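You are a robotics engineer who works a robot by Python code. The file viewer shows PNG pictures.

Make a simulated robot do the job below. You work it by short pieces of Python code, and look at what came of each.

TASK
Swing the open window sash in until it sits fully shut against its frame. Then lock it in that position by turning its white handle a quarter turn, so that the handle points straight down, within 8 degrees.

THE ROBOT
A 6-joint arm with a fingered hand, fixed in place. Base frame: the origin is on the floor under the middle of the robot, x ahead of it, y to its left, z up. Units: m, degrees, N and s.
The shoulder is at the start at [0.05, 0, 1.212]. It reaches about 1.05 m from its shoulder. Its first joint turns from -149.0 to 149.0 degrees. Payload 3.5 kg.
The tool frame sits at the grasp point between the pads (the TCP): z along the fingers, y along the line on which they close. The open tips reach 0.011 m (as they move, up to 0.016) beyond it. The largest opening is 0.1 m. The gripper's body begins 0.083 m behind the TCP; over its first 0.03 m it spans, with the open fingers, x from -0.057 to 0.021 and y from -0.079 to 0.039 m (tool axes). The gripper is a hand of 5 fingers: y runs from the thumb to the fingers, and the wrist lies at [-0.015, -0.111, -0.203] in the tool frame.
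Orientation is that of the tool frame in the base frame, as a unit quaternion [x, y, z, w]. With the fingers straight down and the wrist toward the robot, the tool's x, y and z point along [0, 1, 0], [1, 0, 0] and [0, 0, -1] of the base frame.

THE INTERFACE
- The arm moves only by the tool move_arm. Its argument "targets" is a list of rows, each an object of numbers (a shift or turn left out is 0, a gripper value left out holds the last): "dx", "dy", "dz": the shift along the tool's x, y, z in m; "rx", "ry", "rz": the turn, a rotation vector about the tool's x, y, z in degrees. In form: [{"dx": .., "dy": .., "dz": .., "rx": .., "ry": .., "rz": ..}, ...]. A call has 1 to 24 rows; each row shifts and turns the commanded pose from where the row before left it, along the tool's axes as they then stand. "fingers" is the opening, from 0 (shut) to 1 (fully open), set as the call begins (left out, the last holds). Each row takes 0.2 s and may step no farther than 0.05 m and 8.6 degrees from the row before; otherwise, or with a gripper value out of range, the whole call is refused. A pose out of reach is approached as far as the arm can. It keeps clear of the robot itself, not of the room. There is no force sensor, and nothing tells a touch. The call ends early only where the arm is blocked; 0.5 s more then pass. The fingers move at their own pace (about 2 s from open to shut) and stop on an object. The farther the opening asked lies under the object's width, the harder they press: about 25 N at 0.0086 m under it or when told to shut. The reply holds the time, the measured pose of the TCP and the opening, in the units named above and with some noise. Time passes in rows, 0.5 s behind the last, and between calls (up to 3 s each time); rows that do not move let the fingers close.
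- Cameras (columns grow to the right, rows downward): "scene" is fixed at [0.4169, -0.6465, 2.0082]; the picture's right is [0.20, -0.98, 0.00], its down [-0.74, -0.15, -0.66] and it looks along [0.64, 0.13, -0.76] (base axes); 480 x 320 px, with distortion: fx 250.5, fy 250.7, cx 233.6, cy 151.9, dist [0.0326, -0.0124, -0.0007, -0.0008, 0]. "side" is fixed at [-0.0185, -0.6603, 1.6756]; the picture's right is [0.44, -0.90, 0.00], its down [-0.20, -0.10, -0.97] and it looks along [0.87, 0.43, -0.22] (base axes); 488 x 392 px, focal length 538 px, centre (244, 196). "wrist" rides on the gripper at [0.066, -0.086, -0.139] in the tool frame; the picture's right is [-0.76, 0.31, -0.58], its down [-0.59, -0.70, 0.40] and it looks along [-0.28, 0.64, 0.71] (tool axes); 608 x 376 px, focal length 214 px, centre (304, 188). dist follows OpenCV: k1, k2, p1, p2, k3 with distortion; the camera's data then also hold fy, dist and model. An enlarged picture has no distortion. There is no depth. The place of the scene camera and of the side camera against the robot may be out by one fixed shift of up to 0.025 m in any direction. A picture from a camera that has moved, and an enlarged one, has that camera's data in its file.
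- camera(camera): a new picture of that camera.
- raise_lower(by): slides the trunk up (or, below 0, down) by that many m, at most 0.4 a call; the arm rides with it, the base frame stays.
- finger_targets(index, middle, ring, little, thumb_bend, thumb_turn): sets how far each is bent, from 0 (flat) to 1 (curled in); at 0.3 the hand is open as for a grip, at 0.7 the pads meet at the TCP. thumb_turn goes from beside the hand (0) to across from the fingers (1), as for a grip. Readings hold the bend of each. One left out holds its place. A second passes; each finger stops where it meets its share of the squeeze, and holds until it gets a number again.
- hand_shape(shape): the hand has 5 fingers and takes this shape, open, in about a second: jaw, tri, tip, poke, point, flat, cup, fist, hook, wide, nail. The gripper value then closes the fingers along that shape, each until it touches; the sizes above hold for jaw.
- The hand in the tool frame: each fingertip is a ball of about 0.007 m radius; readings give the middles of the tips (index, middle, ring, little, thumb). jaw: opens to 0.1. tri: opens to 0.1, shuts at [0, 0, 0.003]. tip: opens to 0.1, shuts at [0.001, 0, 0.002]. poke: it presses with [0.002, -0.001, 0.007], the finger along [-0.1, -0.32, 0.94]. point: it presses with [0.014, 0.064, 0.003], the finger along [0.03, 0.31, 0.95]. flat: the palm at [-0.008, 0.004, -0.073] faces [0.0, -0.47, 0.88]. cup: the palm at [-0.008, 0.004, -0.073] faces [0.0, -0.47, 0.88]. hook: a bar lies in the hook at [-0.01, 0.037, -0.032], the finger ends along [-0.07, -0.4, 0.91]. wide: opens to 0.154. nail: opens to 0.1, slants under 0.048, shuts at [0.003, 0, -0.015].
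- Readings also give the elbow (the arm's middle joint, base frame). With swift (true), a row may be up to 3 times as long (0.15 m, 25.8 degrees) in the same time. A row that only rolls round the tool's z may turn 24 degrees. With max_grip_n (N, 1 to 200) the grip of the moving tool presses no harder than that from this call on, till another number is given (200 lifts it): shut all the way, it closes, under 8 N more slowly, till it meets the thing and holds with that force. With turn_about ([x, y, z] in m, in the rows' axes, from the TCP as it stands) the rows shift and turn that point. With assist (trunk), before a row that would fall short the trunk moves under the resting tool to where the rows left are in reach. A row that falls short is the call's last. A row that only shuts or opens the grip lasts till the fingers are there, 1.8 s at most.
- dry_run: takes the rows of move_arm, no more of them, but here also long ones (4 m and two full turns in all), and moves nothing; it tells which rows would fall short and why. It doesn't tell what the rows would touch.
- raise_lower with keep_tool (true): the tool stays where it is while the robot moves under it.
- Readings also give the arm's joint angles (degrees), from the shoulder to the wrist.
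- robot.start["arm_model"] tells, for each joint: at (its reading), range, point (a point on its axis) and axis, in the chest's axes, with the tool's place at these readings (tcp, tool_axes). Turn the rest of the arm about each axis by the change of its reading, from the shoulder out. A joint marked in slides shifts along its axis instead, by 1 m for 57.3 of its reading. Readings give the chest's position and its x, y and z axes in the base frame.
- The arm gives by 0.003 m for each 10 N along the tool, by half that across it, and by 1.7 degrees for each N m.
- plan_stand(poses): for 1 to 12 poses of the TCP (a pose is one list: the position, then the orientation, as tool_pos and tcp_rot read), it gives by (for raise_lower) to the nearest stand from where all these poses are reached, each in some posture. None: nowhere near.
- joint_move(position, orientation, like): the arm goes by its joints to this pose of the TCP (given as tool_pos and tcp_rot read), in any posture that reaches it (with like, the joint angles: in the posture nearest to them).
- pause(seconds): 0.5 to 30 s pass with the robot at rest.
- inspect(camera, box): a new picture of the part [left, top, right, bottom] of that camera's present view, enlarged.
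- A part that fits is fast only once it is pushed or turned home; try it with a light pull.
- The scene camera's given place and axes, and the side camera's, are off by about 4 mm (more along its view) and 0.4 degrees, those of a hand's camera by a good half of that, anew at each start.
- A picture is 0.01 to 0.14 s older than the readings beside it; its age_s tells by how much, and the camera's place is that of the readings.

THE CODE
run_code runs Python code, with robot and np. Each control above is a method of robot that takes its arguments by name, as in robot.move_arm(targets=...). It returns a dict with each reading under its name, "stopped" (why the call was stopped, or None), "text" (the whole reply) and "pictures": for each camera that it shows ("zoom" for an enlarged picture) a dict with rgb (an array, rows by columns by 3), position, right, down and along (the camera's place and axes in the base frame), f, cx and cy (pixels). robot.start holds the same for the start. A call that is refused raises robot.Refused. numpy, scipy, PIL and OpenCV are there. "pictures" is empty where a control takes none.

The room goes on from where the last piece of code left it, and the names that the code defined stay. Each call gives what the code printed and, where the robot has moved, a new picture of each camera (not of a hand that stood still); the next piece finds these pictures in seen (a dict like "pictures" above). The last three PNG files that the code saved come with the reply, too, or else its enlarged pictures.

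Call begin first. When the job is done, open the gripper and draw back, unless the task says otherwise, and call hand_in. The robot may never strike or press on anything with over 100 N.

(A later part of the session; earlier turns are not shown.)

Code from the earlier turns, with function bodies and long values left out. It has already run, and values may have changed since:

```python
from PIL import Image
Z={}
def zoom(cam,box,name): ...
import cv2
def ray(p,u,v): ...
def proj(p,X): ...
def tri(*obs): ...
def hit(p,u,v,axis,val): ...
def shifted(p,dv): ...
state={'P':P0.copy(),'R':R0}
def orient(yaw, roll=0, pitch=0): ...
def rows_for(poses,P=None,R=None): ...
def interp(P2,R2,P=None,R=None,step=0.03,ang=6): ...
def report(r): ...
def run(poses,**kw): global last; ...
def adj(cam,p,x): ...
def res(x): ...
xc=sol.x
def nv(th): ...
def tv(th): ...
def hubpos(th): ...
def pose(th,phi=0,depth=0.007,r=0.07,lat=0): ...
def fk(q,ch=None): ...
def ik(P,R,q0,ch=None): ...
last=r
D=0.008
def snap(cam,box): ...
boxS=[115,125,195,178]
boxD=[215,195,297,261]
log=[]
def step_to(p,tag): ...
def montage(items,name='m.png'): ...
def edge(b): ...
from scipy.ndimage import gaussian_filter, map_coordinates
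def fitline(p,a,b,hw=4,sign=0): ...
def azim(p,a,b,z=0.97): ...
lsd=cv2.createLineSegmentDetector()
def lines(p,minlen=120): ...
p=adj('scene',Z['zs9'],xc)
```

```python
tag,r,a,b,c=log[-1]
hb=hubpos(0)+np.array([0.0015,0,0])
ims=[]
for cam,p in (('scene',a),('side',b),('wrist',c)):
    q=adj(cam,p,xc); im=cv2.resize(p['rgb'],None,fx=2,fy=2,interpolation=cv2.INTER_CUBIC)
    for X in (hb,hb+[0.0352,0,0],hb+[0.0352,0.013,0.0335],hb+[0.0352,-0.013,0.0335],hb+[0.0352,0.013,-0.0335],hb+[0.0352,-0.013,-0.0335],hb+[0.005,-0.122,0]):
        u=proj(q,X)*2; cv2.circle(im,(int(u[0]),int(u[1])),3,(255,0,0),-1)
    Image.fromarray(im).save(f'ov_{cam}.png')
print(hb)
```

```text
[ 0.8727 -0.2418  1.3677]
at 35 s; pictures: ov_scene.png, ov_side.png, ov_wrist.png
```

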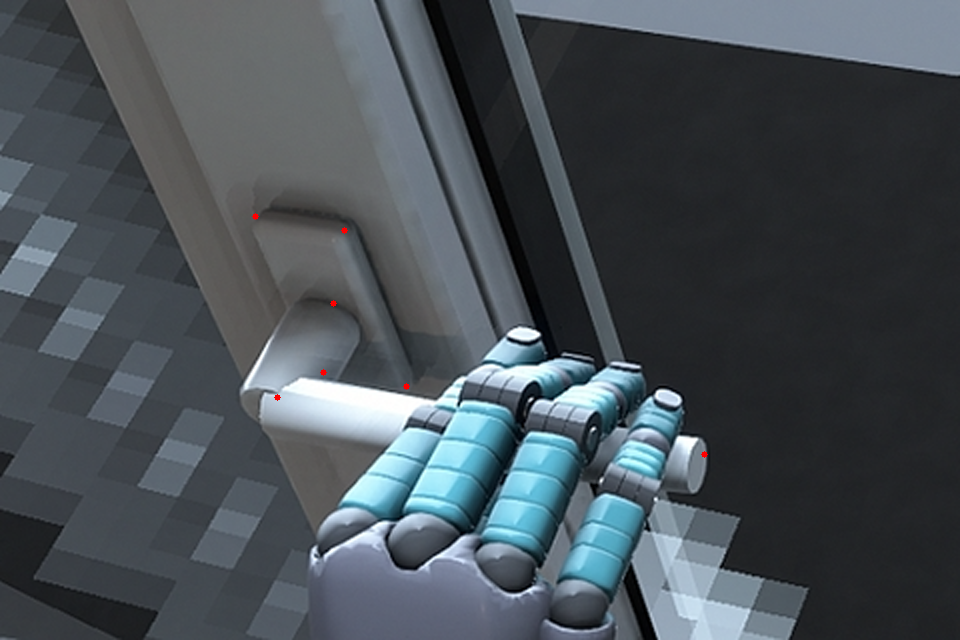

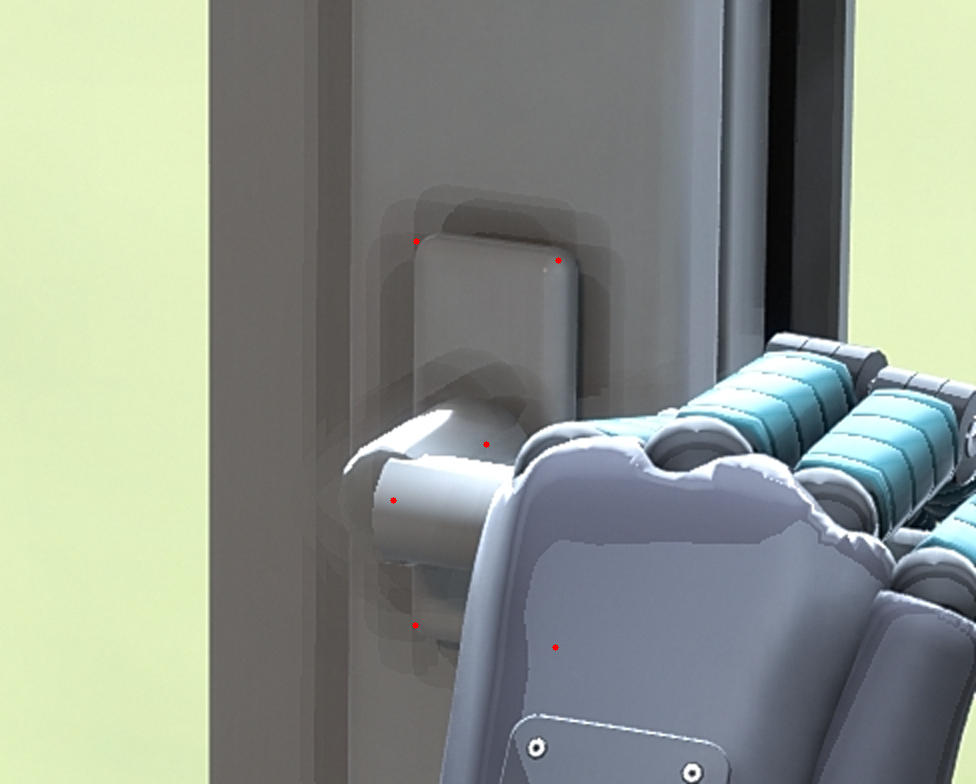

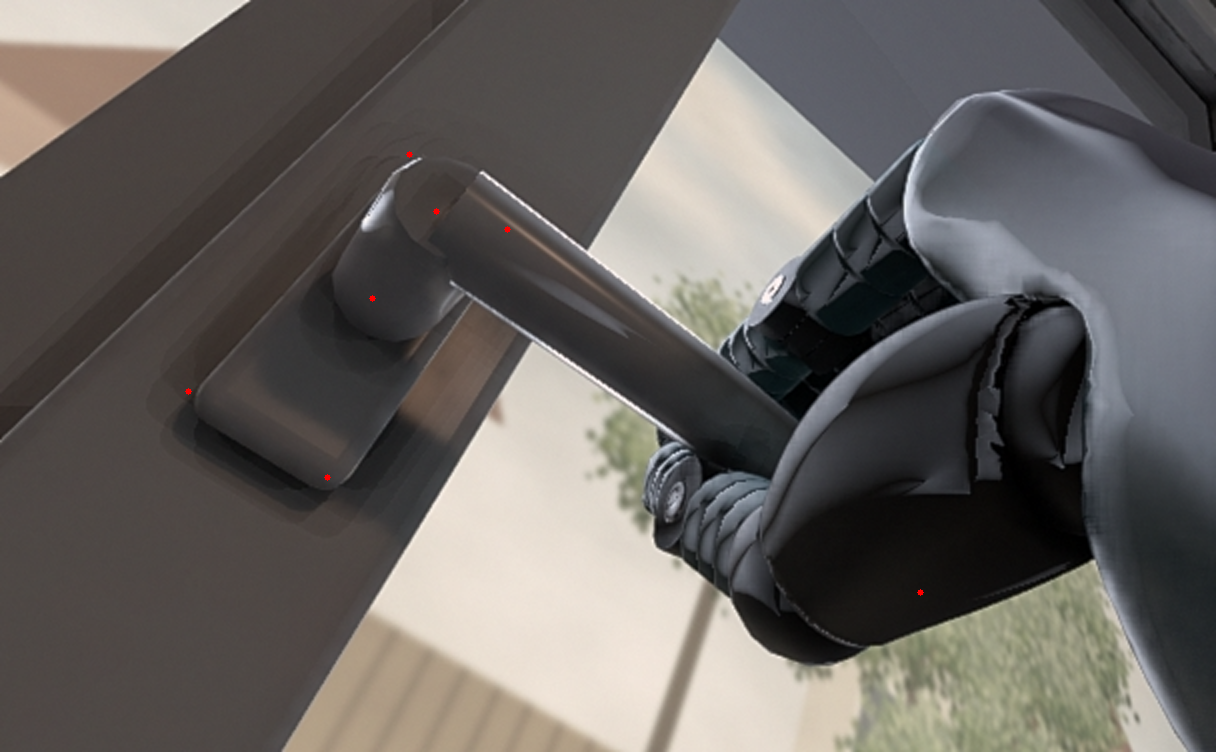

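```python
def turn(p0,p1,d0,d1,n):
    r=run([pose(0,ph,depth=dd) for ph,dd in zip(np.linspace(p0,p1,n+1)[1:],np.linspace(d0,d1,n+1)[1:])])
    a=snap('scene',boxS); b=snap('side',boxD); c=snap('wrist',[170,110,390,300])
    log.append((f'phi{p1}',r,a,b,c)); print(r['fingertips'],'edge',round(edge(b),2))
turn(0,10,0.018,0.0185,4)
turn(10,20,0.0185,0.019,4)
montage(log[-2:])
```

```text
t 36.1 stopped None pos [ 0.8883 -0.3106  1.3655] err(mm) [-1.3643  0.1861  9.9795] rot err [-1.2289 -0.072   0.1662] open 0.0041 bend [0.67, 0.71, 0.66, 0.6, 0.74, 1.0] q [25.8, 93.1, 0.0, 13.2, -25.7, 37.7, 43.5]
[[0.0011, 0.0107, 0.0019], [-0.0104, 0.0057, 0.0012], [-0.0269, 0.0125, -0.0001], [-0.0417, 0.0222, -0.0116], [-0.0007, -0.0002, -0.0004]] edge 342.27
t 37.3 stopped None pos [ 0.8875 -0.3082  1.3536] err(mm) [-2.6643 -0.572   9.8656] rot err [-1.179   0.4049  0.0132] open 0.0044 bend [0.66, 0.71, 0.64, 0.58, 0.75, 1.0] q [24.1, 92.5, 0.0, 12.6, -16.1, 33.2, 42.6]
[[0.0023, 0.0121, 0.0035], [-0.011, 0.0068, 0.0029], [-0.0273, 0.0145, 0.0005], [-0.0422, 0.0255, -0.0108], [-0.0012, 0.0014, -0.0004]] edge 341.28
at 37 s; pictures: scene, wrist, side, m.png
```

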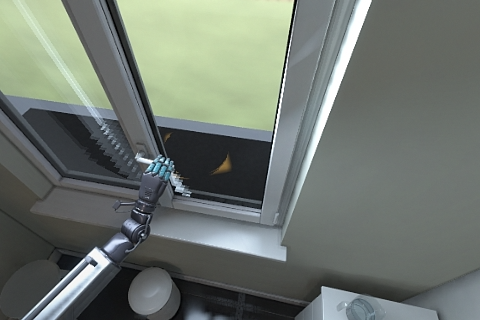

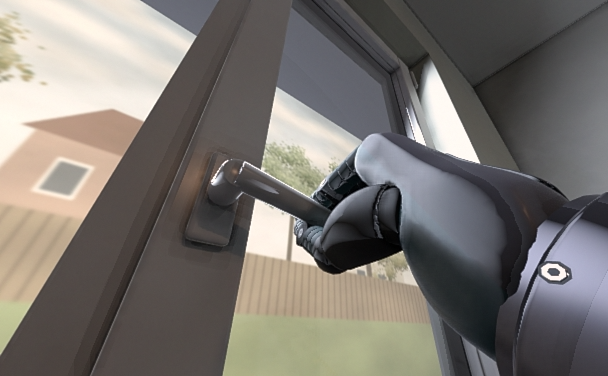

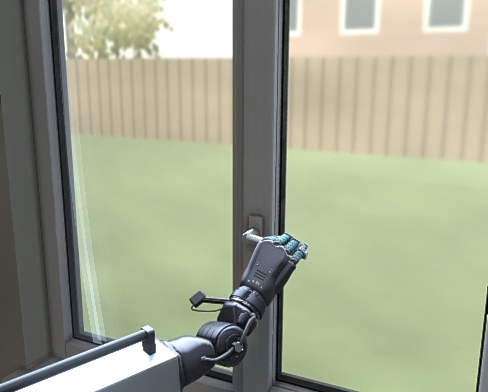

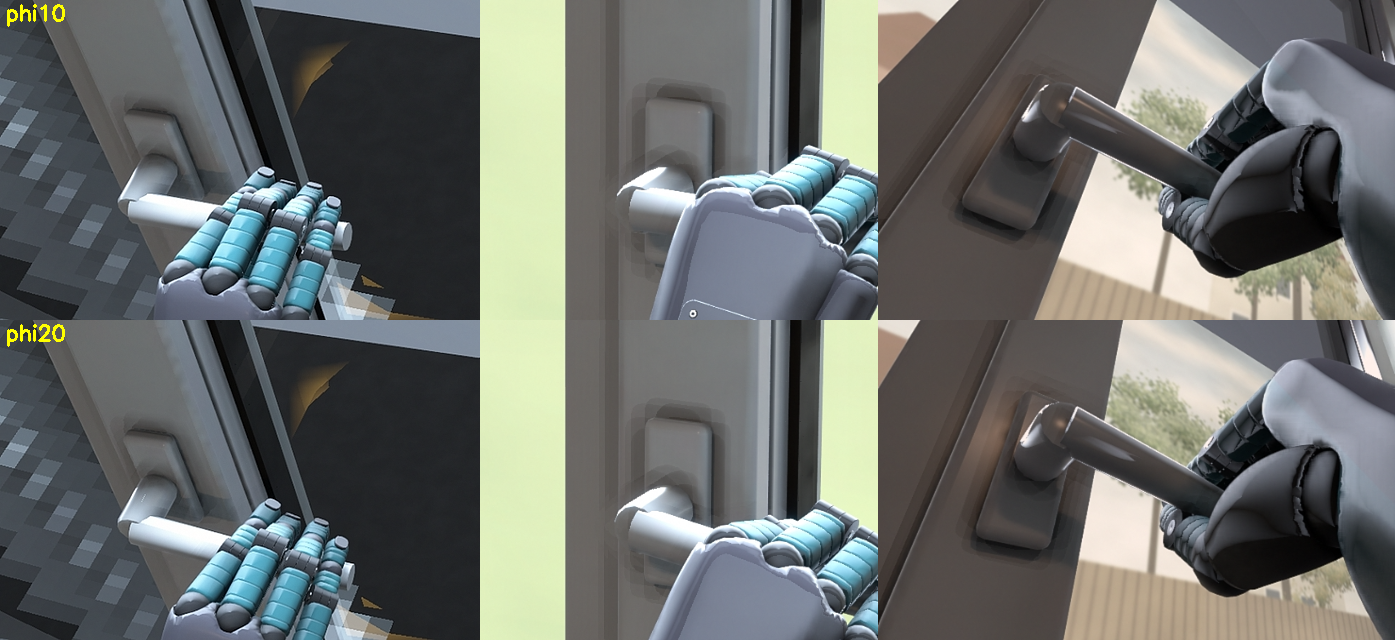

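```python
turn(20,20,0.019,0.022,2)
turn(20,20,0.022,0.024,2)
montage(log[-2:])
```

```text
t 38.0 stopped None pos [ 0.8913 -0.308   1.3539] err(mm) [-1.8643 -0.372  10.1656] rot err [-0.8869  0.2257  0.0398] open 0.0044 bend [0.66, 0.71, 0.64, 0.58, 0.75, 1.0] q [24.0, 92.5, 0.0, 12.8, -15.7, 33.2, 42.3]
[[0.0023, 0.0121, 0.0035], [-0.0106, 0.0061, 0.0037], [-0.0267, 0.0136, 0.0007], [-0.0422, 0.0255, -0.0108], [-0.0009, 0.0018, -0.001]] edge 343.71
t 38.7 stopped None pos [ 0.892  -0.308   1.3544] err(mm) [-3.1643 -0.372  10.6656] rot err [-0.8869  0.2257  0.0398] open 0.0044 bend [0.66, 0.71, 0.64, 0.58, 0.75, 1.0] q [24.0, 92.5, 0.0, 12.9, -15.5, 33.2, 42.1]
[[0.0023, 0.0121, 0.0035], [-0.0106, 0.0061, 0.0037], [-0.0267, 0.0136, 0.0007], [-0.0422, 0.0255, -0.0108], [-0.0009, 0.0018, -0.001]] edge 345.55
at 39 s; pictures: scene, wrist, side, m.png
```

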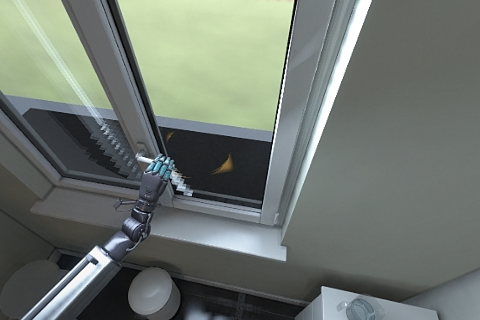

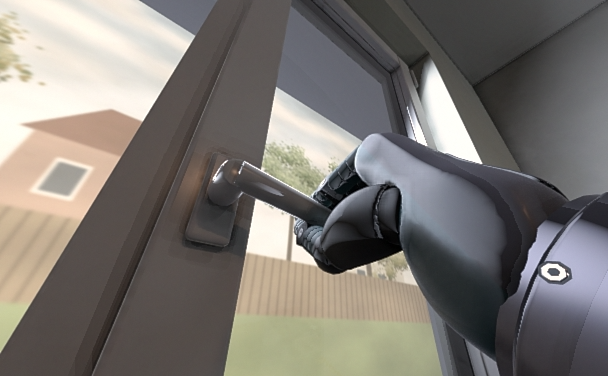

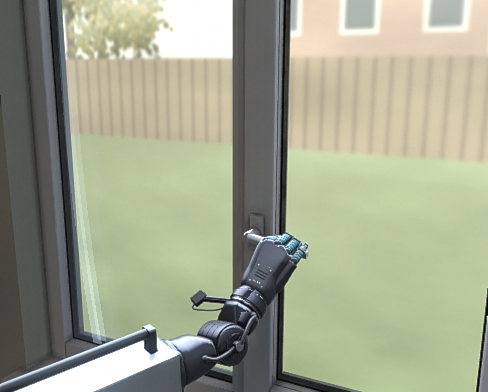

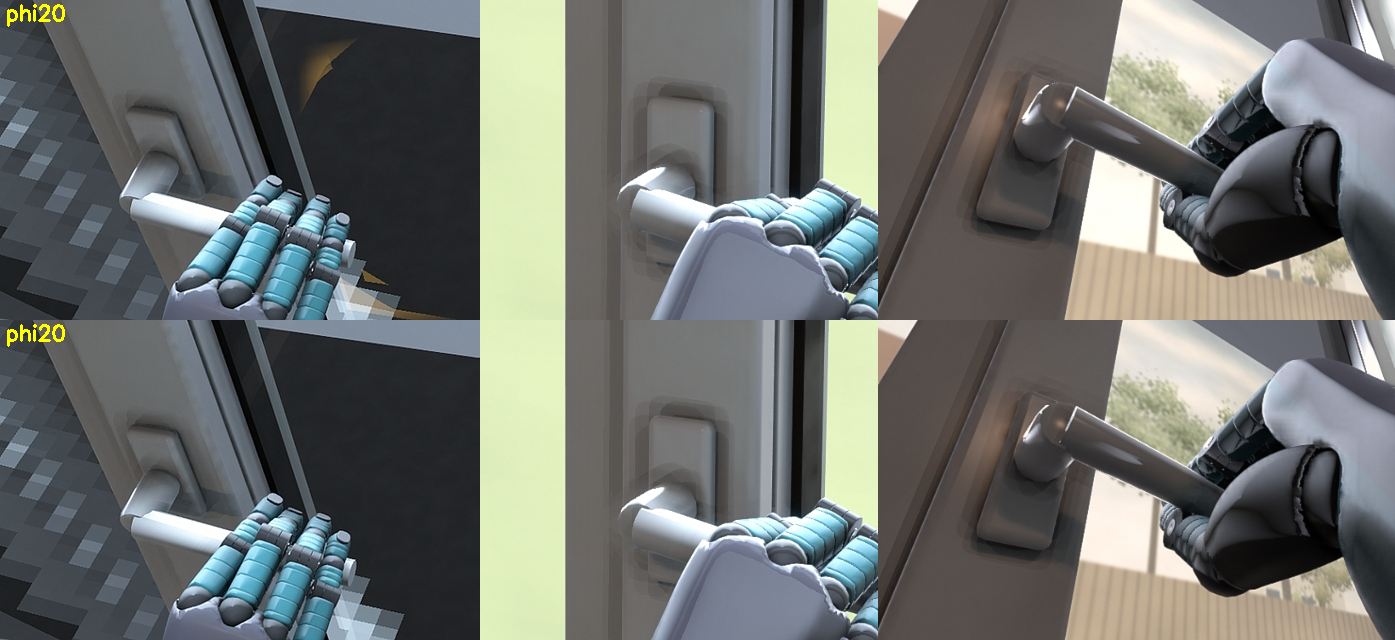

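```python
for p0 in (20,30,40):
    turn(p0,p0+10,0.024,0.024,4)
    e=np.array(last['tool_pos'])-state['P']
    if np.linalg.norm(e)>0.016 or edge(log[-1][3])<343.3: print('halt');break
montage(log[-3:])
```

```text
t 39.8 stopped None pos [ 0.8932 -0.3051  1.3447] err(mm) [-1.9643 -2.6287 12.0242] rot err [-1.1775  0.2213  0.0593] open 0.0049 bend [0.66, 0.71, 0.64, 0.58, 0.75, 1.0] q [22.3, 92.1, 0.0, 12.4, -4.7, 29.5, 39.8]
[[0.0022, 0.0133, 0.0028], [-0.01, 0.0067, 0.0018], [-0.0275, 0.0148, 0.0012], [-0.0413, 0.0249, -0.0117], [0.0003, 0.002, -0.0012]] edge 345.78
t 41.0 stopped None pos [ 0.8928 -0.2994  1.3346] err(mm) [-2.3643 -3.9273 11.9193] rot err [-1.282  -0.0049  0.1811] open 0.0049 bend [0.66, 0.71, 0.64, 0.58, 0.75, 1.0] q [20.5, 92.0, 0.0, 11.9, 9.2, 26.2, 34.5]
[[0.0022, 0.0133, 0.0028], [-0.0102, 0.0059, 0.0027], [-0.0275, 0.0148, 0.0012], [-0.0413, 0.0249, -0.0117], [-0.0006, 0.0019, -0.0016]] edge 345.82
t 42.3 stopped None pos [ 0.8929 -0.2922  1.3239] err(mm) [-2.2643 -5.3553  9.8473] rot err [-1.15    0.0277  0.0761] open 0.0049 bend [0.65, 0.71, 0.64, 0.58, 0.75, 1.0] q [18.7, 92.2, 0.0, 11.4, 25.5, 23.4, 26.9]
[[0.0022, 0.0133, 0.0028], [-0.01, 0.0066, 0.0032], [-0.0275, 0.0148, 0.0012], [-0.0413, 0.0249, -0.0117], [-0.0006, 0.0019, -0.0016]] edge 345.78
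at 42 s; pictures: scene, wrist, side, m.png
```

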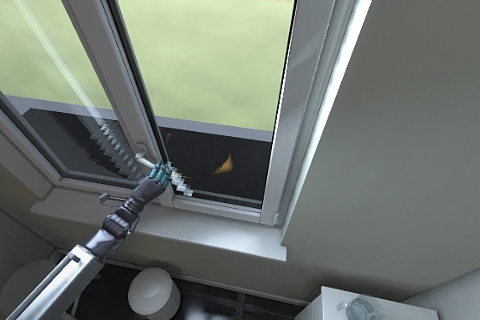

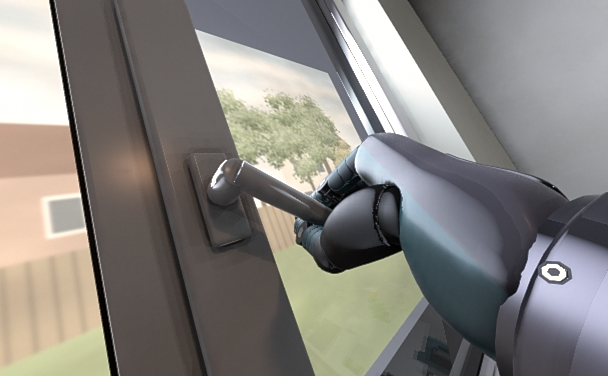

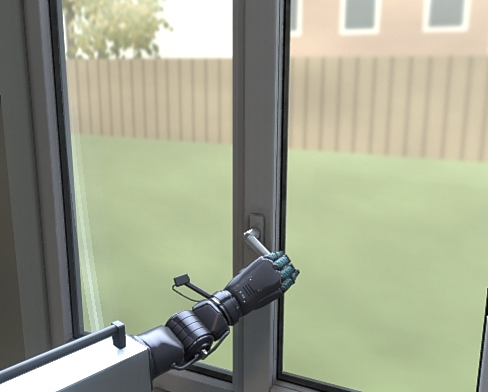

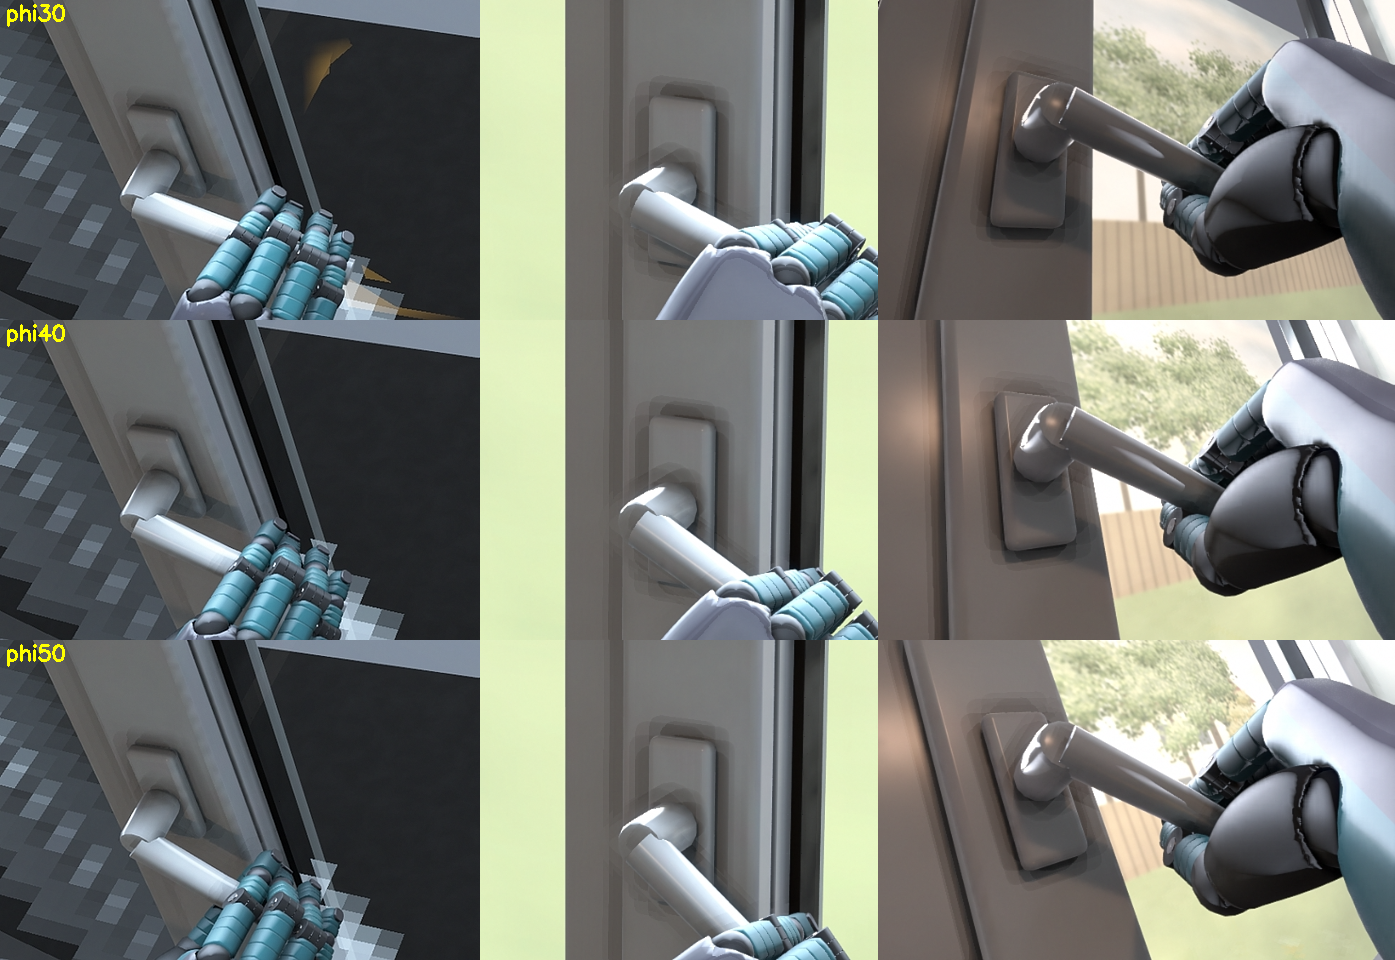

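```python
for p0 in (50,60,70,80):
    turn(p0,p0+10,0.024,0.024,4)
    e=np.array(last['tool_pos'])-state['P']
    if np.linalg.norm(e)>0.016 or edge(log[-1][3])<343.3: print('halt');break
montage(log[-4:])
```

```text
t 43.6 stopped None pos [ 0.8917 -0.2848  1.3164] err(mm) [-3.4643 -7.9504  9.3459] rot err [-1.1003  0.3342 -0.0056] open 0.005 bend [0.65, 0.71, 0.64, 0.58, 0.75, 1.0] q [16.9, 92.8, 0.0, 11.0, 44.8, 21.4, 16.2]
[[0.0022, 0.0133, 0.0028], [-0.0098, 0.0059, 0.0024], [-0.0275, 0.0148, 0.0012], [-0.0413, 0.0249, -0.0117], [-0.0006, 0.0019, -0.0016]] edge 345.76
t 44.7 stopped None pos [ 0.892  -0.2746  1.3099] err(mm) [-3.1643 -8.809   8.0026] rot err [-1.1099  0.5493  0.3146] open 0.005 bend [0.65, 0.71, 0.64, 0.58, 0.75, 1.0] q [15.2, 93.8, 0.0, 10.7, 65.7, 21.0, 3.8]
[[0.0022, 0.0133, 0.0028], [-0.0098, 0.0059, 0.0024], [-0.0275, 0.0148, 0.0012], [-0.0413, 0.0249, -0.0117], [0.0, 0.0025, -0.003]] edge 345.74
t 45.9 stopped None pos [ 0.8916 -0.2639  1.3053] err(mm) [-3.5643 -9.8951  6.5607] rot err [-1.2841  0.6005  0.3543] open 0.0049 bend [0.65, 0.71, 0.64, 0.58, 0.76, 1.0] q [13.6, 94.9, 0.0, 10.5, 85.5, 22.4, -7.3]
[[0.0022, 0.0133, 0.0028], [-0.0098, 0.0059, 0.0024], [-0.0275, 0.0148, 0.0012], [-0.0413, 0.0249, -0.0117], [0.001, 0.0036, -0.0024]] edge 345.73
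t 47.2 stopped None pos [ 0.8941 -0.2529  1.3012] err(mm) [ -1.0643 -11.0504   3.5242] rot err [-1.1345  0.6483  0.1621] open 0.0049 bend [0.65, 0.71, 0.64, 0.58, 0.76, 1.0] q [12.1, 96.4, 0.0, 10.4, 103.3, 25.4, -16.2]
[[0.0022, 0.0133, 0.0028], [-0.0098, 0.0059, 0.0024], [-0.0275, 0.0148, 0.0012], [-0.0413, 0.0249, -0.0117], [0.001, 0.0036, -0.0024]] edge 345.73
at 47 s; pictures: scene, wrist, side, m.png
```

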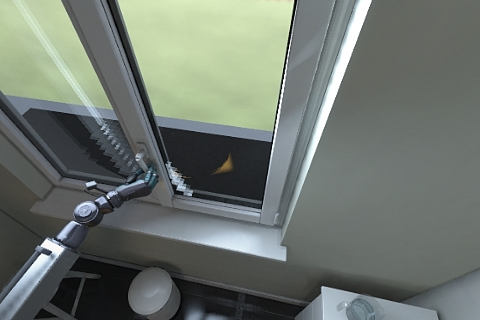

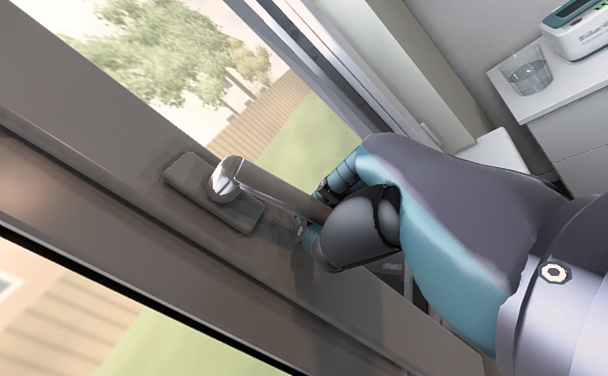

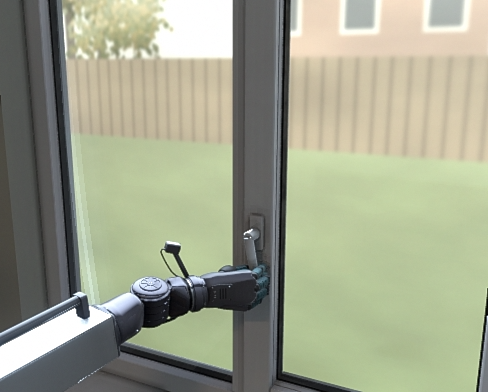

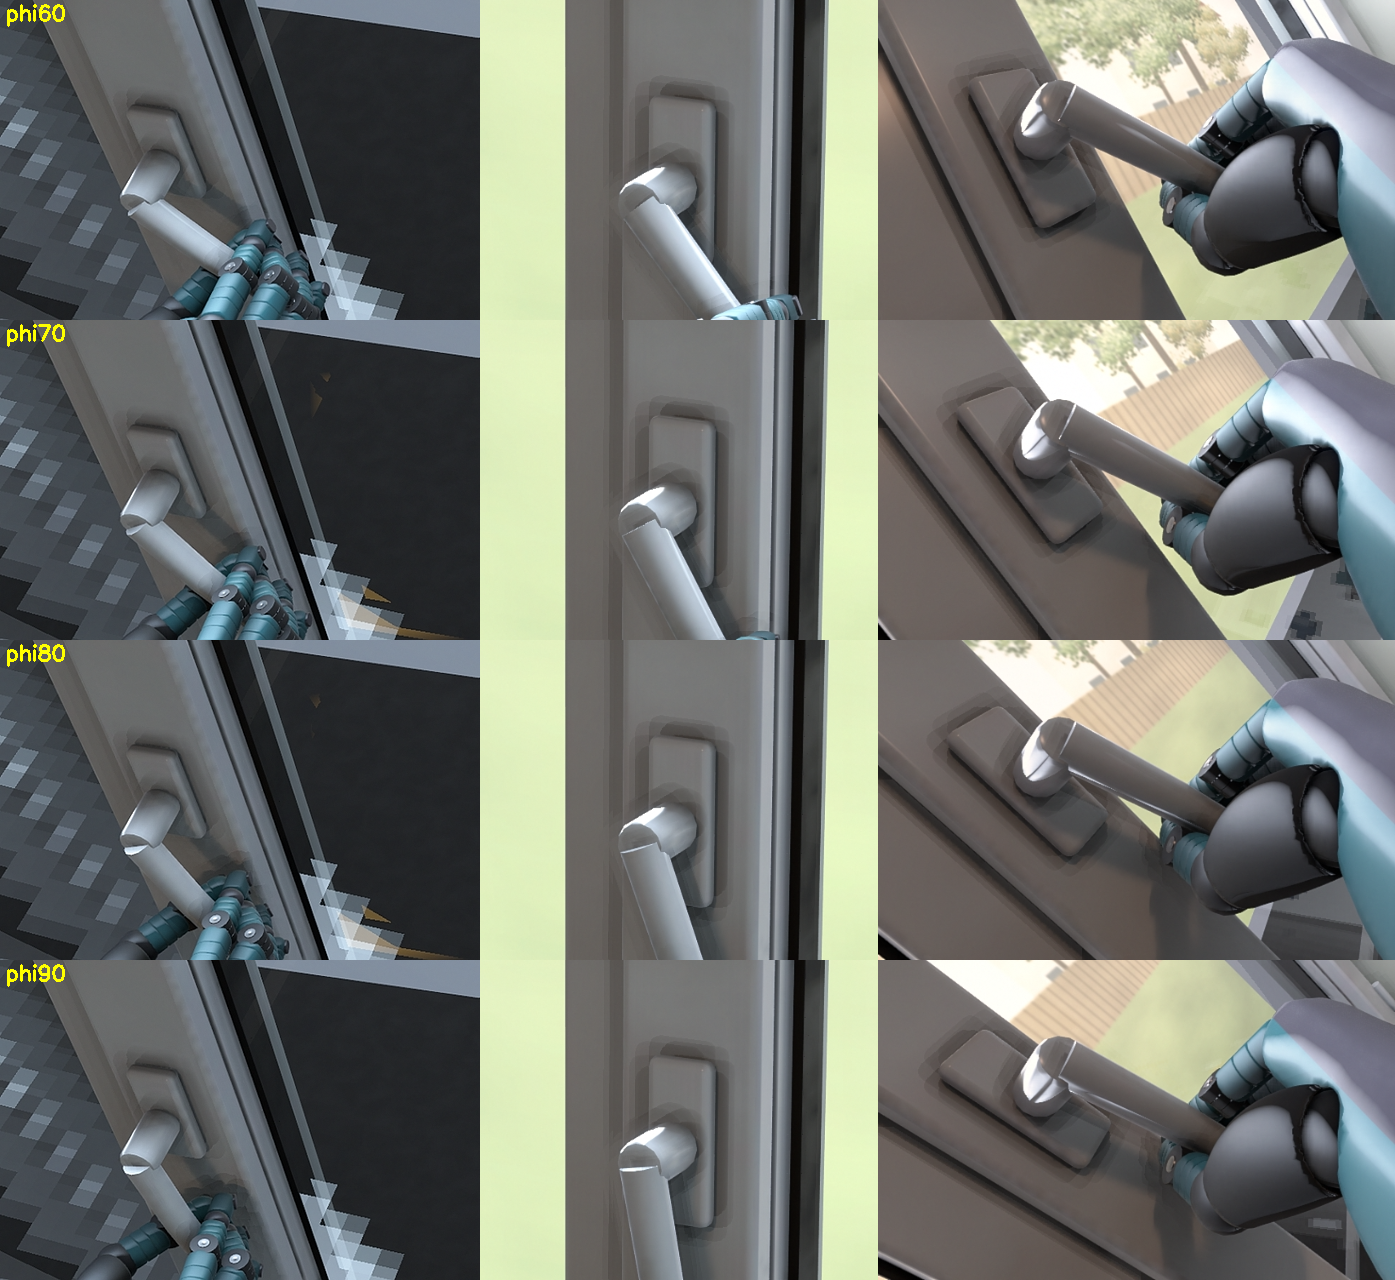

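```python
def lever_angle(p,cam,pts):
    q=adj(cam,p,xc); A_=hit(q,*pts[0],0,0.8727);B_=hit(q,*pts[1],0,0.8727)
    return np.degrees(np.arctan2(A_[2]-B_[2],A_[1]-B_[1]))
k=392/320
b=log[-1][3]
print('angle now',lever_angle(b,'side',[((639-480)*k,(1170-960)*k),((659-480)*k,(1278-960)*k)]))
turn(90,98,0.024,0.024,4)
zoom('side',[212,210,304,284],'zd9')
zoom('wrist',[150,120,350,260],'zw10')
```

```text
angle now 78.3311135993675
t 48.3 stopped None pos [ 0.8925 -0.243   1.3016] err(mm) [ -2.6643 -10.8926   3.2429] rot err [-1.4336  0.3177  0.1034] open 0.0049 bend [0.65, 0.71, 0.64, 0.58, 0.76, 1.0] q [11.2, 97.6, 0.0, 10.4, 114.2, 28.0, -20.1]
[[0.0022, 0.0133, 0.0028], [-0.0098, 0.0059, 0.0024], [-0.0275, 0.0148, 0.0012], [-0.0413, 0.0249, -0.0117], [0.001, 0.0036, -0.0024]] edge 345.47
zd9 {'position': array([-0.0185, -0.6603,  1.6756]), 'right': array([ 0.4447, -0.8957,  0.    ]), 'down': array([-0.1995, -0.099 , -0.9749]), 'along': array([ 0.8732,  0.4335, -0.2227]), 'f': 2852.6, 'cx': 169.8, 'cy': -74.2, 'age_s': 0.022, 'rgb': (392, 488, 3)}
zw10 {'position': array([ 0.7535, -0.1662,  1.3781]), 'right': array([-0.5813, -0.2186, -0.7837]), 'down': array([ 0.393 ,  0.768 , -0.5057]), 'along': array([ 0.7125, -0.602 , -0.3605]), 'f': 575.3, 'cx': 449.0, 'cy': 182.6, 'age_s': 0.032, 'rgb': (376, 608, 3)}
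at 48 s; pictures: scene, wrist, side, zd9.png, zw10.png
```

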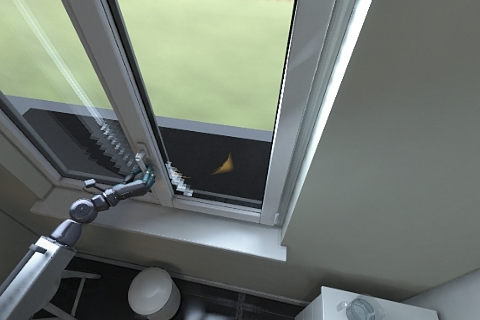

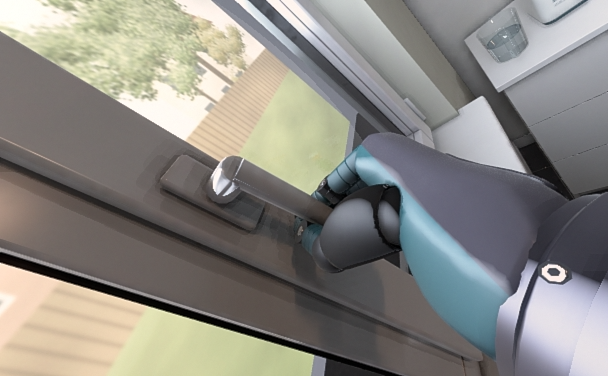

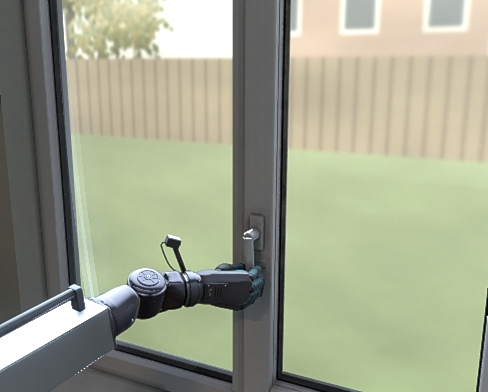

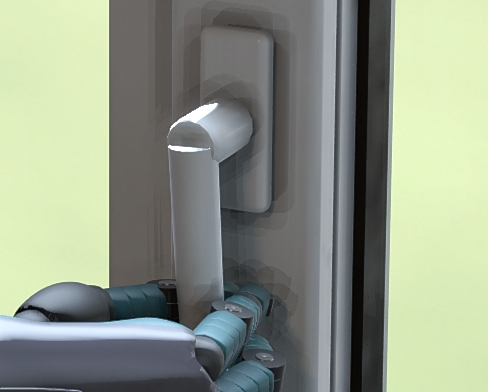

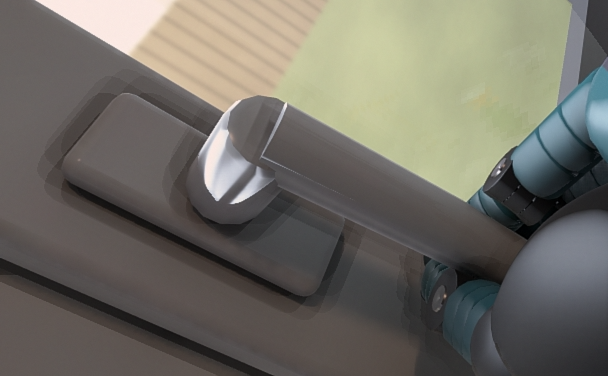

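```python
print('angle',lever_angle(Z['zd9'],'side',[(193,165),(200,300)]))
turn(98,101,0.024,0.024,3)
zoom('side',[212,210,304,284],'zd10')
```

```text
angle 86.5966115593516
t 49.2 stopped None pos [ 0.894  -0.2398  1.3025] err(mm) [ -1.1643 -11.3071   3.5381] rot err [-1.0956  0.4687  0.208 ] open 0.0049 bend [0.65, 0.71, 0.64, 0.58, 0.76, 1.0] q [11.0, 98.3, 0.0, 10.3, 119.1, 29.2, -22.1]
[[0.0022, 0.0133, 0.0028], [-0.0098, 0.0059, 0.0024], [-0.0275, 0.0148, 0.0012], [-0.0413, 0.0249, -0.0117], [0.001, 0.0036, -0.0024]] edge 345.47
zd10 {'position': array([-0.0185, -0.6603,  1.6756]), 'right': array([ 0.4447, -0.8957,  0.    ]), 'down': array([-0.1995, -0.099 , -0.9749]), 'along': array([ 0.8732,  0.4335, -0.2227]), 'f': 2852.6, 'cx': 169.8, 'cy': -74.2, 'age_s': 0.026, 'rgb': (392, 488, 3)}
at 49 s; pictures: scene, wrist, side, zd10.png
```

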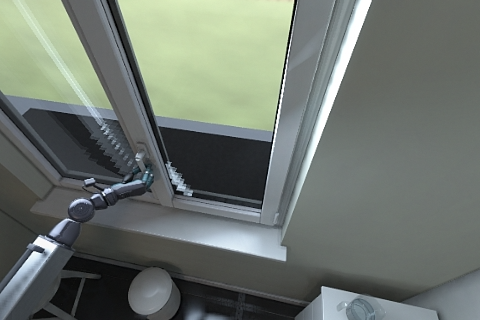

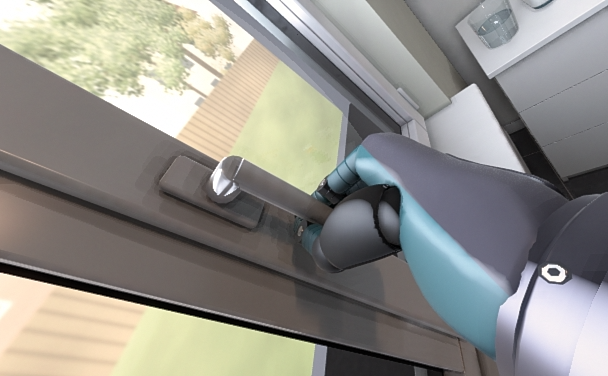

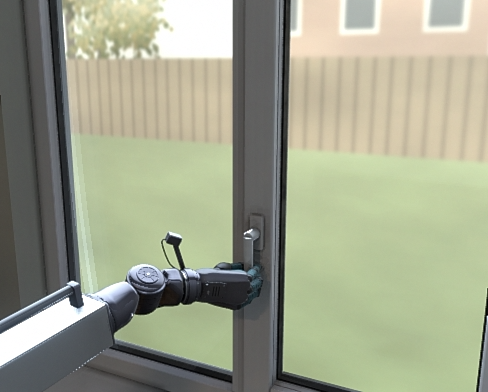

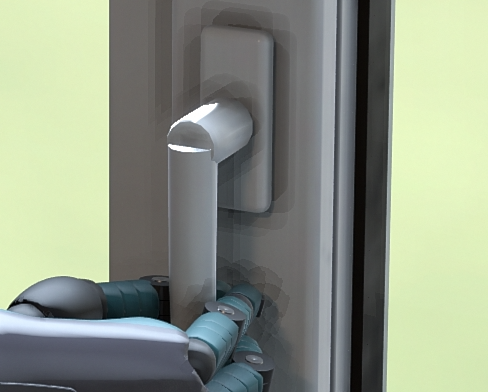

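```python
turn(101,91,0.024,0.020,4)
hold=pose(0,91,depth=0.020)
r=run([hold]*2,fingers=0.55)
print(r['fingertips'])
r=run([hold]*2)
if r['opening']>0.045:
    r=run(interp(*pose(0,91,depth=-0.03),step=0.01)); r=run(interp(*pose(0,91,depth=-0.12),step=0.025))
print('edge',edge(snap('side',boxD)))
zoom('side',[195,205,320,305],'zd11')
```

```text
t 50.5 stopped None pos [ 0.8925 -0.2406  1.2994] err(mm) [1.3357 0.0279 1.7135] rot err [0.0528 0.2408 0.2451] open 0.004 bend [0.66, 0.72, 0.7, 0.62, 0.76, 1.0] q [11.5, 96.5, 0.0, 10.2, 105.4, 26.2, -16.0]
[[0.0014, 0.0114, 0.0028], [-0.0103, 0.0038, 0.0025], [-0.0269, 0.0093, -0.0009], [-0.0431, 0.0191, -0.0112], [0.0023, 0.0036, -0.0021]] edge 344.05
t 52.7 stopped None pos [ 0.892  -0.2392  1.2978] err(mm) [0.8357 1.4279 0.1135] rot err [ 0.1337  0.0824 -0.1612] open 0.0567 bend [0.48, 0.48, 0.48, 0.47, 0.47, 1.0] q [11.2, 96.4, 0.0, 10.1, 104.6, 26.8, -15.0]
[[0.0059, 0.0358, 0.004], [-0.0111, 0.034, 0.004], [-0.0282, 0.0362, 0.0002], [-0.0428, 0.0385, -0.0136], [0.0002, -0.0358, 0.0036]]
t 53.8 stopped None pos [ 0.8917 -0.2397  1.2979] err(mm) [0.5357 0.9279 0.2135] rot err [ 0.1337  0.0824 -0.1612] open 0.0559 bend [0.48, 0.48, 0.48, 0.48, 0.47, 1.0] q [11.3, 96.4, 0.0, 10.1, 104.6, 26.7, -15.1]
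t 55.5 stopped None pos [ 0.842  -0.2398  1.2973] err(mm) [ 0.8357  0.8279 -0.3865] rot err [ 0.1337  0.0824 -0.1612] open 0.0559 bend [0.48, 0.48, 0.48, 0.48, 0.47, 1.0] q [12.3, 96.8, 0.0, 7.3, 106.2, 25.9, -16.7]
t 56.8 stopped None pos [ 0.7509 -0.2387  1.2966] err(mm) [-0.2643  1.9279 -1.0865] rot err [ 0.1337  0.0824 -0.1612] open 0.0559 bend [0.48, 0.48, 0.48, 0.48, 0.47, 1.0] q [14.4, 98.0, 0.0, 2.3, 110.1, 24.3, -20.8]
edge 344.0774090050262
zd11 {'position': array([-0.0185, -0.6603,  1.6756]), 'right': array([ 0.4447, -0.8957,  0.    ]), 'down': array([-0.1995, -0.099 , -0.9749]), 'along': array([ 0.8732,  0.4335, -0.2227]), 'f': 2102.3, 'cx': 191.3, 'cy': -34.3, 'age_s': 0.045, 'rgb': (392, 488, 3)}
at 57 s; pictures: scene, wrist, side, zd11.png
```

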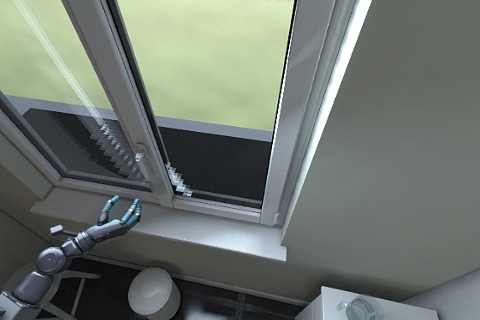

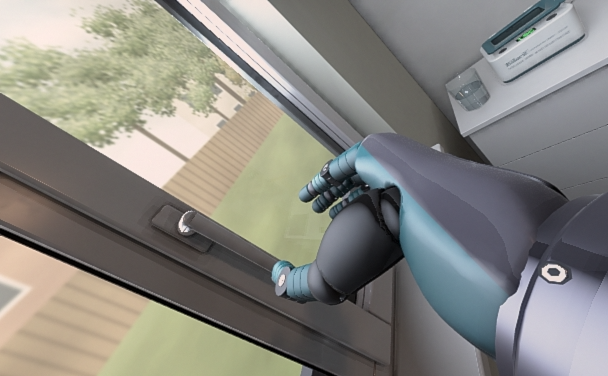

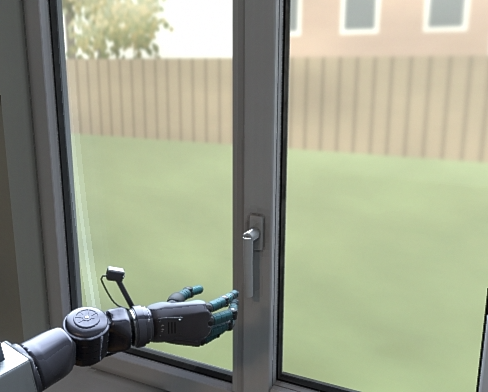

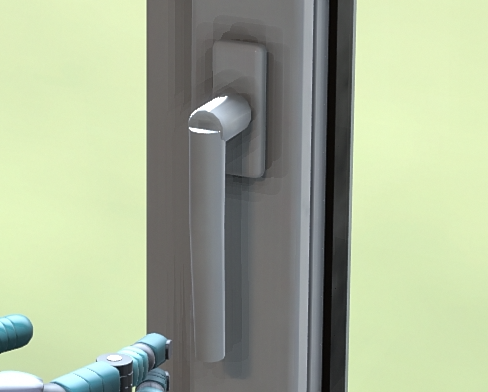

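```python
r=run(interp(*pose(0,91,depth=-0.145),step=0.025),fingers=1.0)
robot.pause(seconds=5)
print('edge',edge(snap('side',boxD)))
zoom('scene',[165,165,295,252],'zs11'); p=adj('scene',Z['zs11'],xc)
for a,b in lines(p):
    a2,b2,sd_,n_=fitline(p,a,b,2); print(np.round(a),np.round(b),round(azim(p,a2,b2)[0],2),round(sd_,2))
zoom('side',[195,205,320,305],'zd12'); zoom('scene',[100,130,205,200],'zs12')
print('lever angle',lever_angle(Z['zd12'],'side',[(206,140),(208,250)]),lever_angle(Z['zd12'],'side',[(206,140),(210,355)]))
```

```text
t 57.7 stopped None pos [ 0.7269 -0.239   1.2986] err(mm) [0.7357 1.6279 0.9135] rot err [ 0.1337  0.0824 -0.1612] open 0.0977 bend [0.31, 0.31, 0.32, 0.31, 0.31, 0.98] q [15.0, 98.4, 0.0, 1.0, 111.7, 23.8, -22.4]
edge 344.3315998211409
zs11 {'position': array([ 0.4169, -0.6465,  2.0082]), 'right': array([ 0.2045, -0.9789,  0.    ]), 'down': array([-0.7394, -0.1544, -0.6553]), 'along': array([ 0.6415,  0.134 , -0.7553]), 'f': 926.1, 'cx': 253.0, 'cy': -48.5, 'age_s': 0.046, 'rgb': (320, 480, 3)}
[89. 87.] [356. 132.] 0.6 0.08
[102. 100.] [353. 143.] 0.6 0.08
[ 35. 108.] [354. 164.] 0.62 0.08
[ 97. 116.] [351. 160.] 0.62 0.08
[ 33. 119.] [298. 165.] 0.59 0.07
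[ 33. 121.] [349. 178.] 0.48 1.01
[ 68. 141.] [347. 189.] 0.86 0.12
[109. 144.] [314. 180.] 0.85 0.13
[ 35. 157.] [346. 213.] 0.61 0.1
[ -0. 263.] [297. 322.] 0.37 0.07
[  1. 271.] [239. 319.] 0.46 0.09
zd12 {'position': array([-0.0185, -0.6603,  1.6756]), 'right': array([ 0.4447, -0.8957,  0.    ]), 'down': array([-0.1995, -0.099 , -0.9749]), 'along': array([ 0.8732,  0.4335, -0.2227]), 'f': 2102.3, 'cx': 191.3, 'cy': -34.3, 'age_s': 0.024, 'rgb': (392, 488, 3)}
zs12 {'position': array([ 0.4169, -0.6465,  2.0082]), 'right': array([ 0.2045, -0.9789,  0.    ]), 'down': array([-0.7394, -0.1544, -0.6553]), 'along': array([ 0.6415,  0.134 , -0.7553]), 'f': 1147.1, 'cx': 608.2, 'cy': 100.0, 'age_s': 0.046, 'rgb': (320, 480, 3)}
lever angle 88.68208055627748 88.6561635482758
at 63 s; pictures: scene, wrist, side, zs11.png, zd12.png, zs12.png
```

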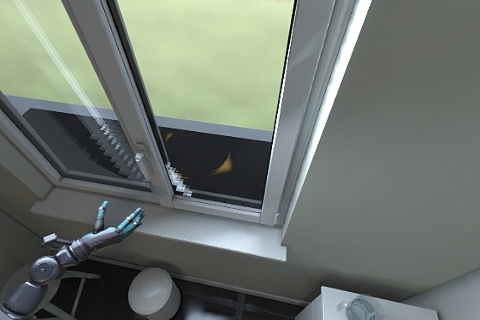

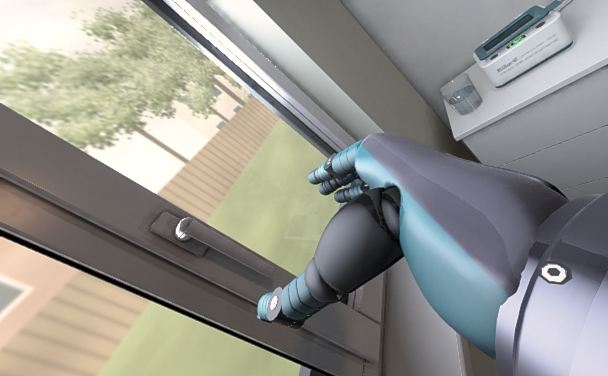

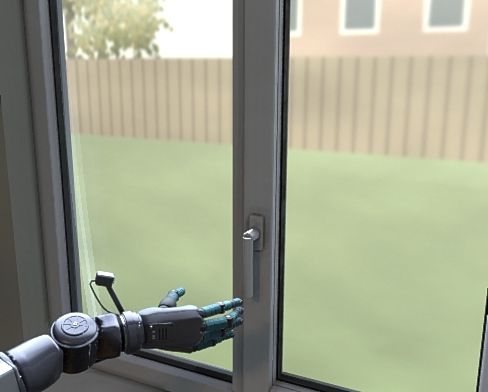

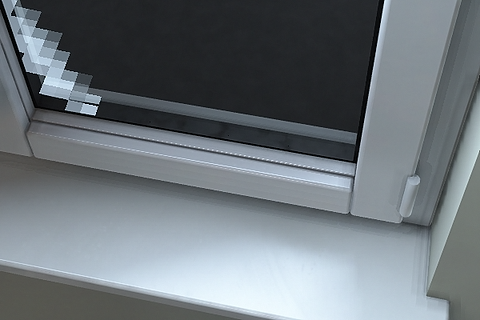

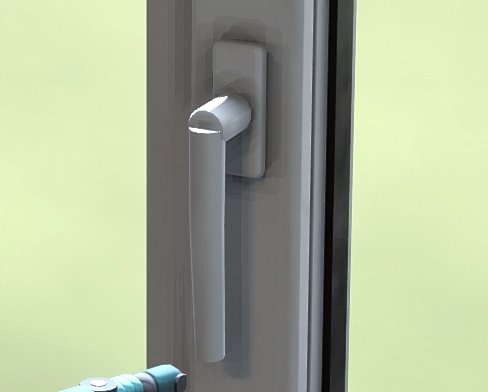

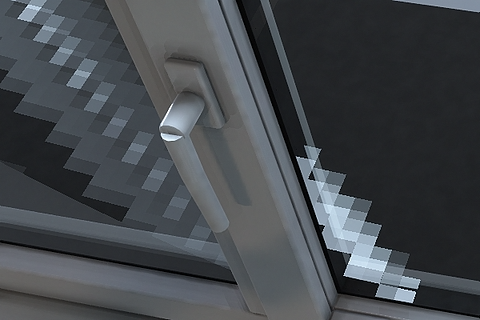

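```python
r=robot.hand_shape(shape='poke'); print(r['fingertips'],r['opening'])
Rp=orient(0,roll=90)
p1=(np.array([0.76,-0.243,1.49]),Rp); p2=(np.array([0.895,-0.243,1.49]),Rp)
path=interp(*p1)+interp(*p2,*p1,step=0.02)
print(robot.dry_run(targets=rows_for(path+[(np.array([0.92,-0.243,1.49]),Rp)]))['text'])
```

```text
[[0.0017, 0.0041, 0.0012], [-0.0085, -0.0072, -0.0241], [-0.0239, -0.0147, -0.0369], [-0.0363, -0.0143, -0.0417], [0.0119, 0.0019, -0.0365]] 0.0
every row is in reach
fingertips at the last pose, as now bent (base frame): [[0.921, -0.246, 1.493], [0.895, -0.235, 1.481], [0.883, -0.227, 1.466], [0.878, -0.228, 1.454], [0.884, -0.243, 1.501]]
at 64 s; pictures: scene, wrist, side
```

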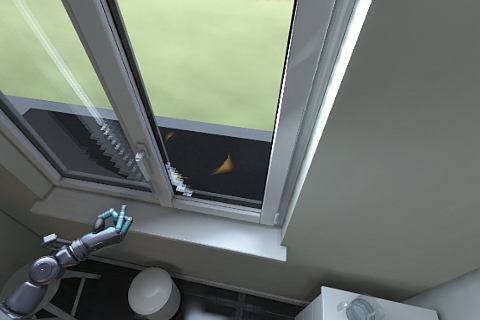

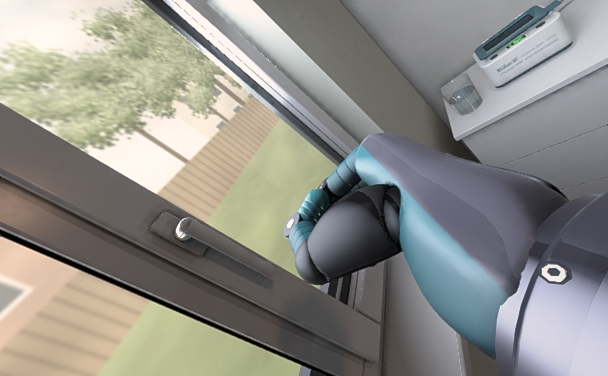

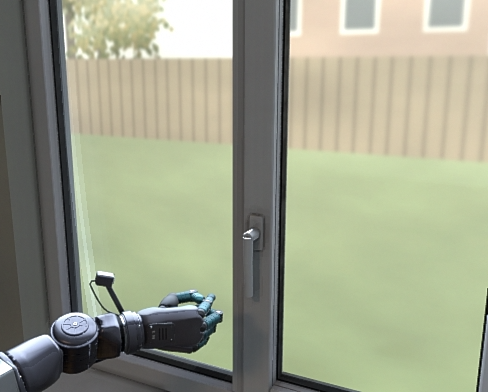

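```python
r=run(path)
for x in (0.905,0.908,0.910,0.912,0.914):
    r=run([(np.array([x,-0.243,1.49]),Rp)])
    e=edge(snap('side',boxD)); print(x,'edge',round(e,2),r['fingertips'][0])
    if e>345.3 or r['tool_pos'][0]-x<-0.003: break
zoom('side',[195,130,320,260],'zd13')
```

```text
t 67.6 stopped None pos [ 0.8944 -0.2428  1.4894] err(mm) [-0.6  0.2 -0.6] rot err [-0.081 -0.    -0.081] open 0.0 bend [0.72, 0.91, 0.94, 0.95, 1.0, 1.0] q [11.5, 111.8, 0.0, 12.9, 127.7, 33.1, -42.9]
t 68.2 stopped None pos [ 0.9048 -0.2407  1.4894] err(mm) [-0.2  2.3 -0.6] rot err [-0.081 -0.    -0.081] open 0.0 bend [0.72, 0.91, 0.94, 0.95, 1.0, 1.0] q [11.3, 111.5, 0.0, 13.5, 127.2, 33.1, -42.3]
0.905 edge 345.55 [0.0031, 0.0024, 0.001]
zd13 {'position': array([-0.0185, -0.6603,  1.6756]), 'right': array([ 0.4447, -0.8957,  0.    ]), 'down': array([-0.1995, -0.099 , -0.9749]), 'along': array([ 0.8732,  0.4335, -0.2227]), 'f': 1623.8, 'cx': 203.3, 'cy': 199.0, 'age_s': 0.017, 'rgb': (392, 488, 3)}
at 68 s; pictures: scene, wrist, side, zd13.png
```

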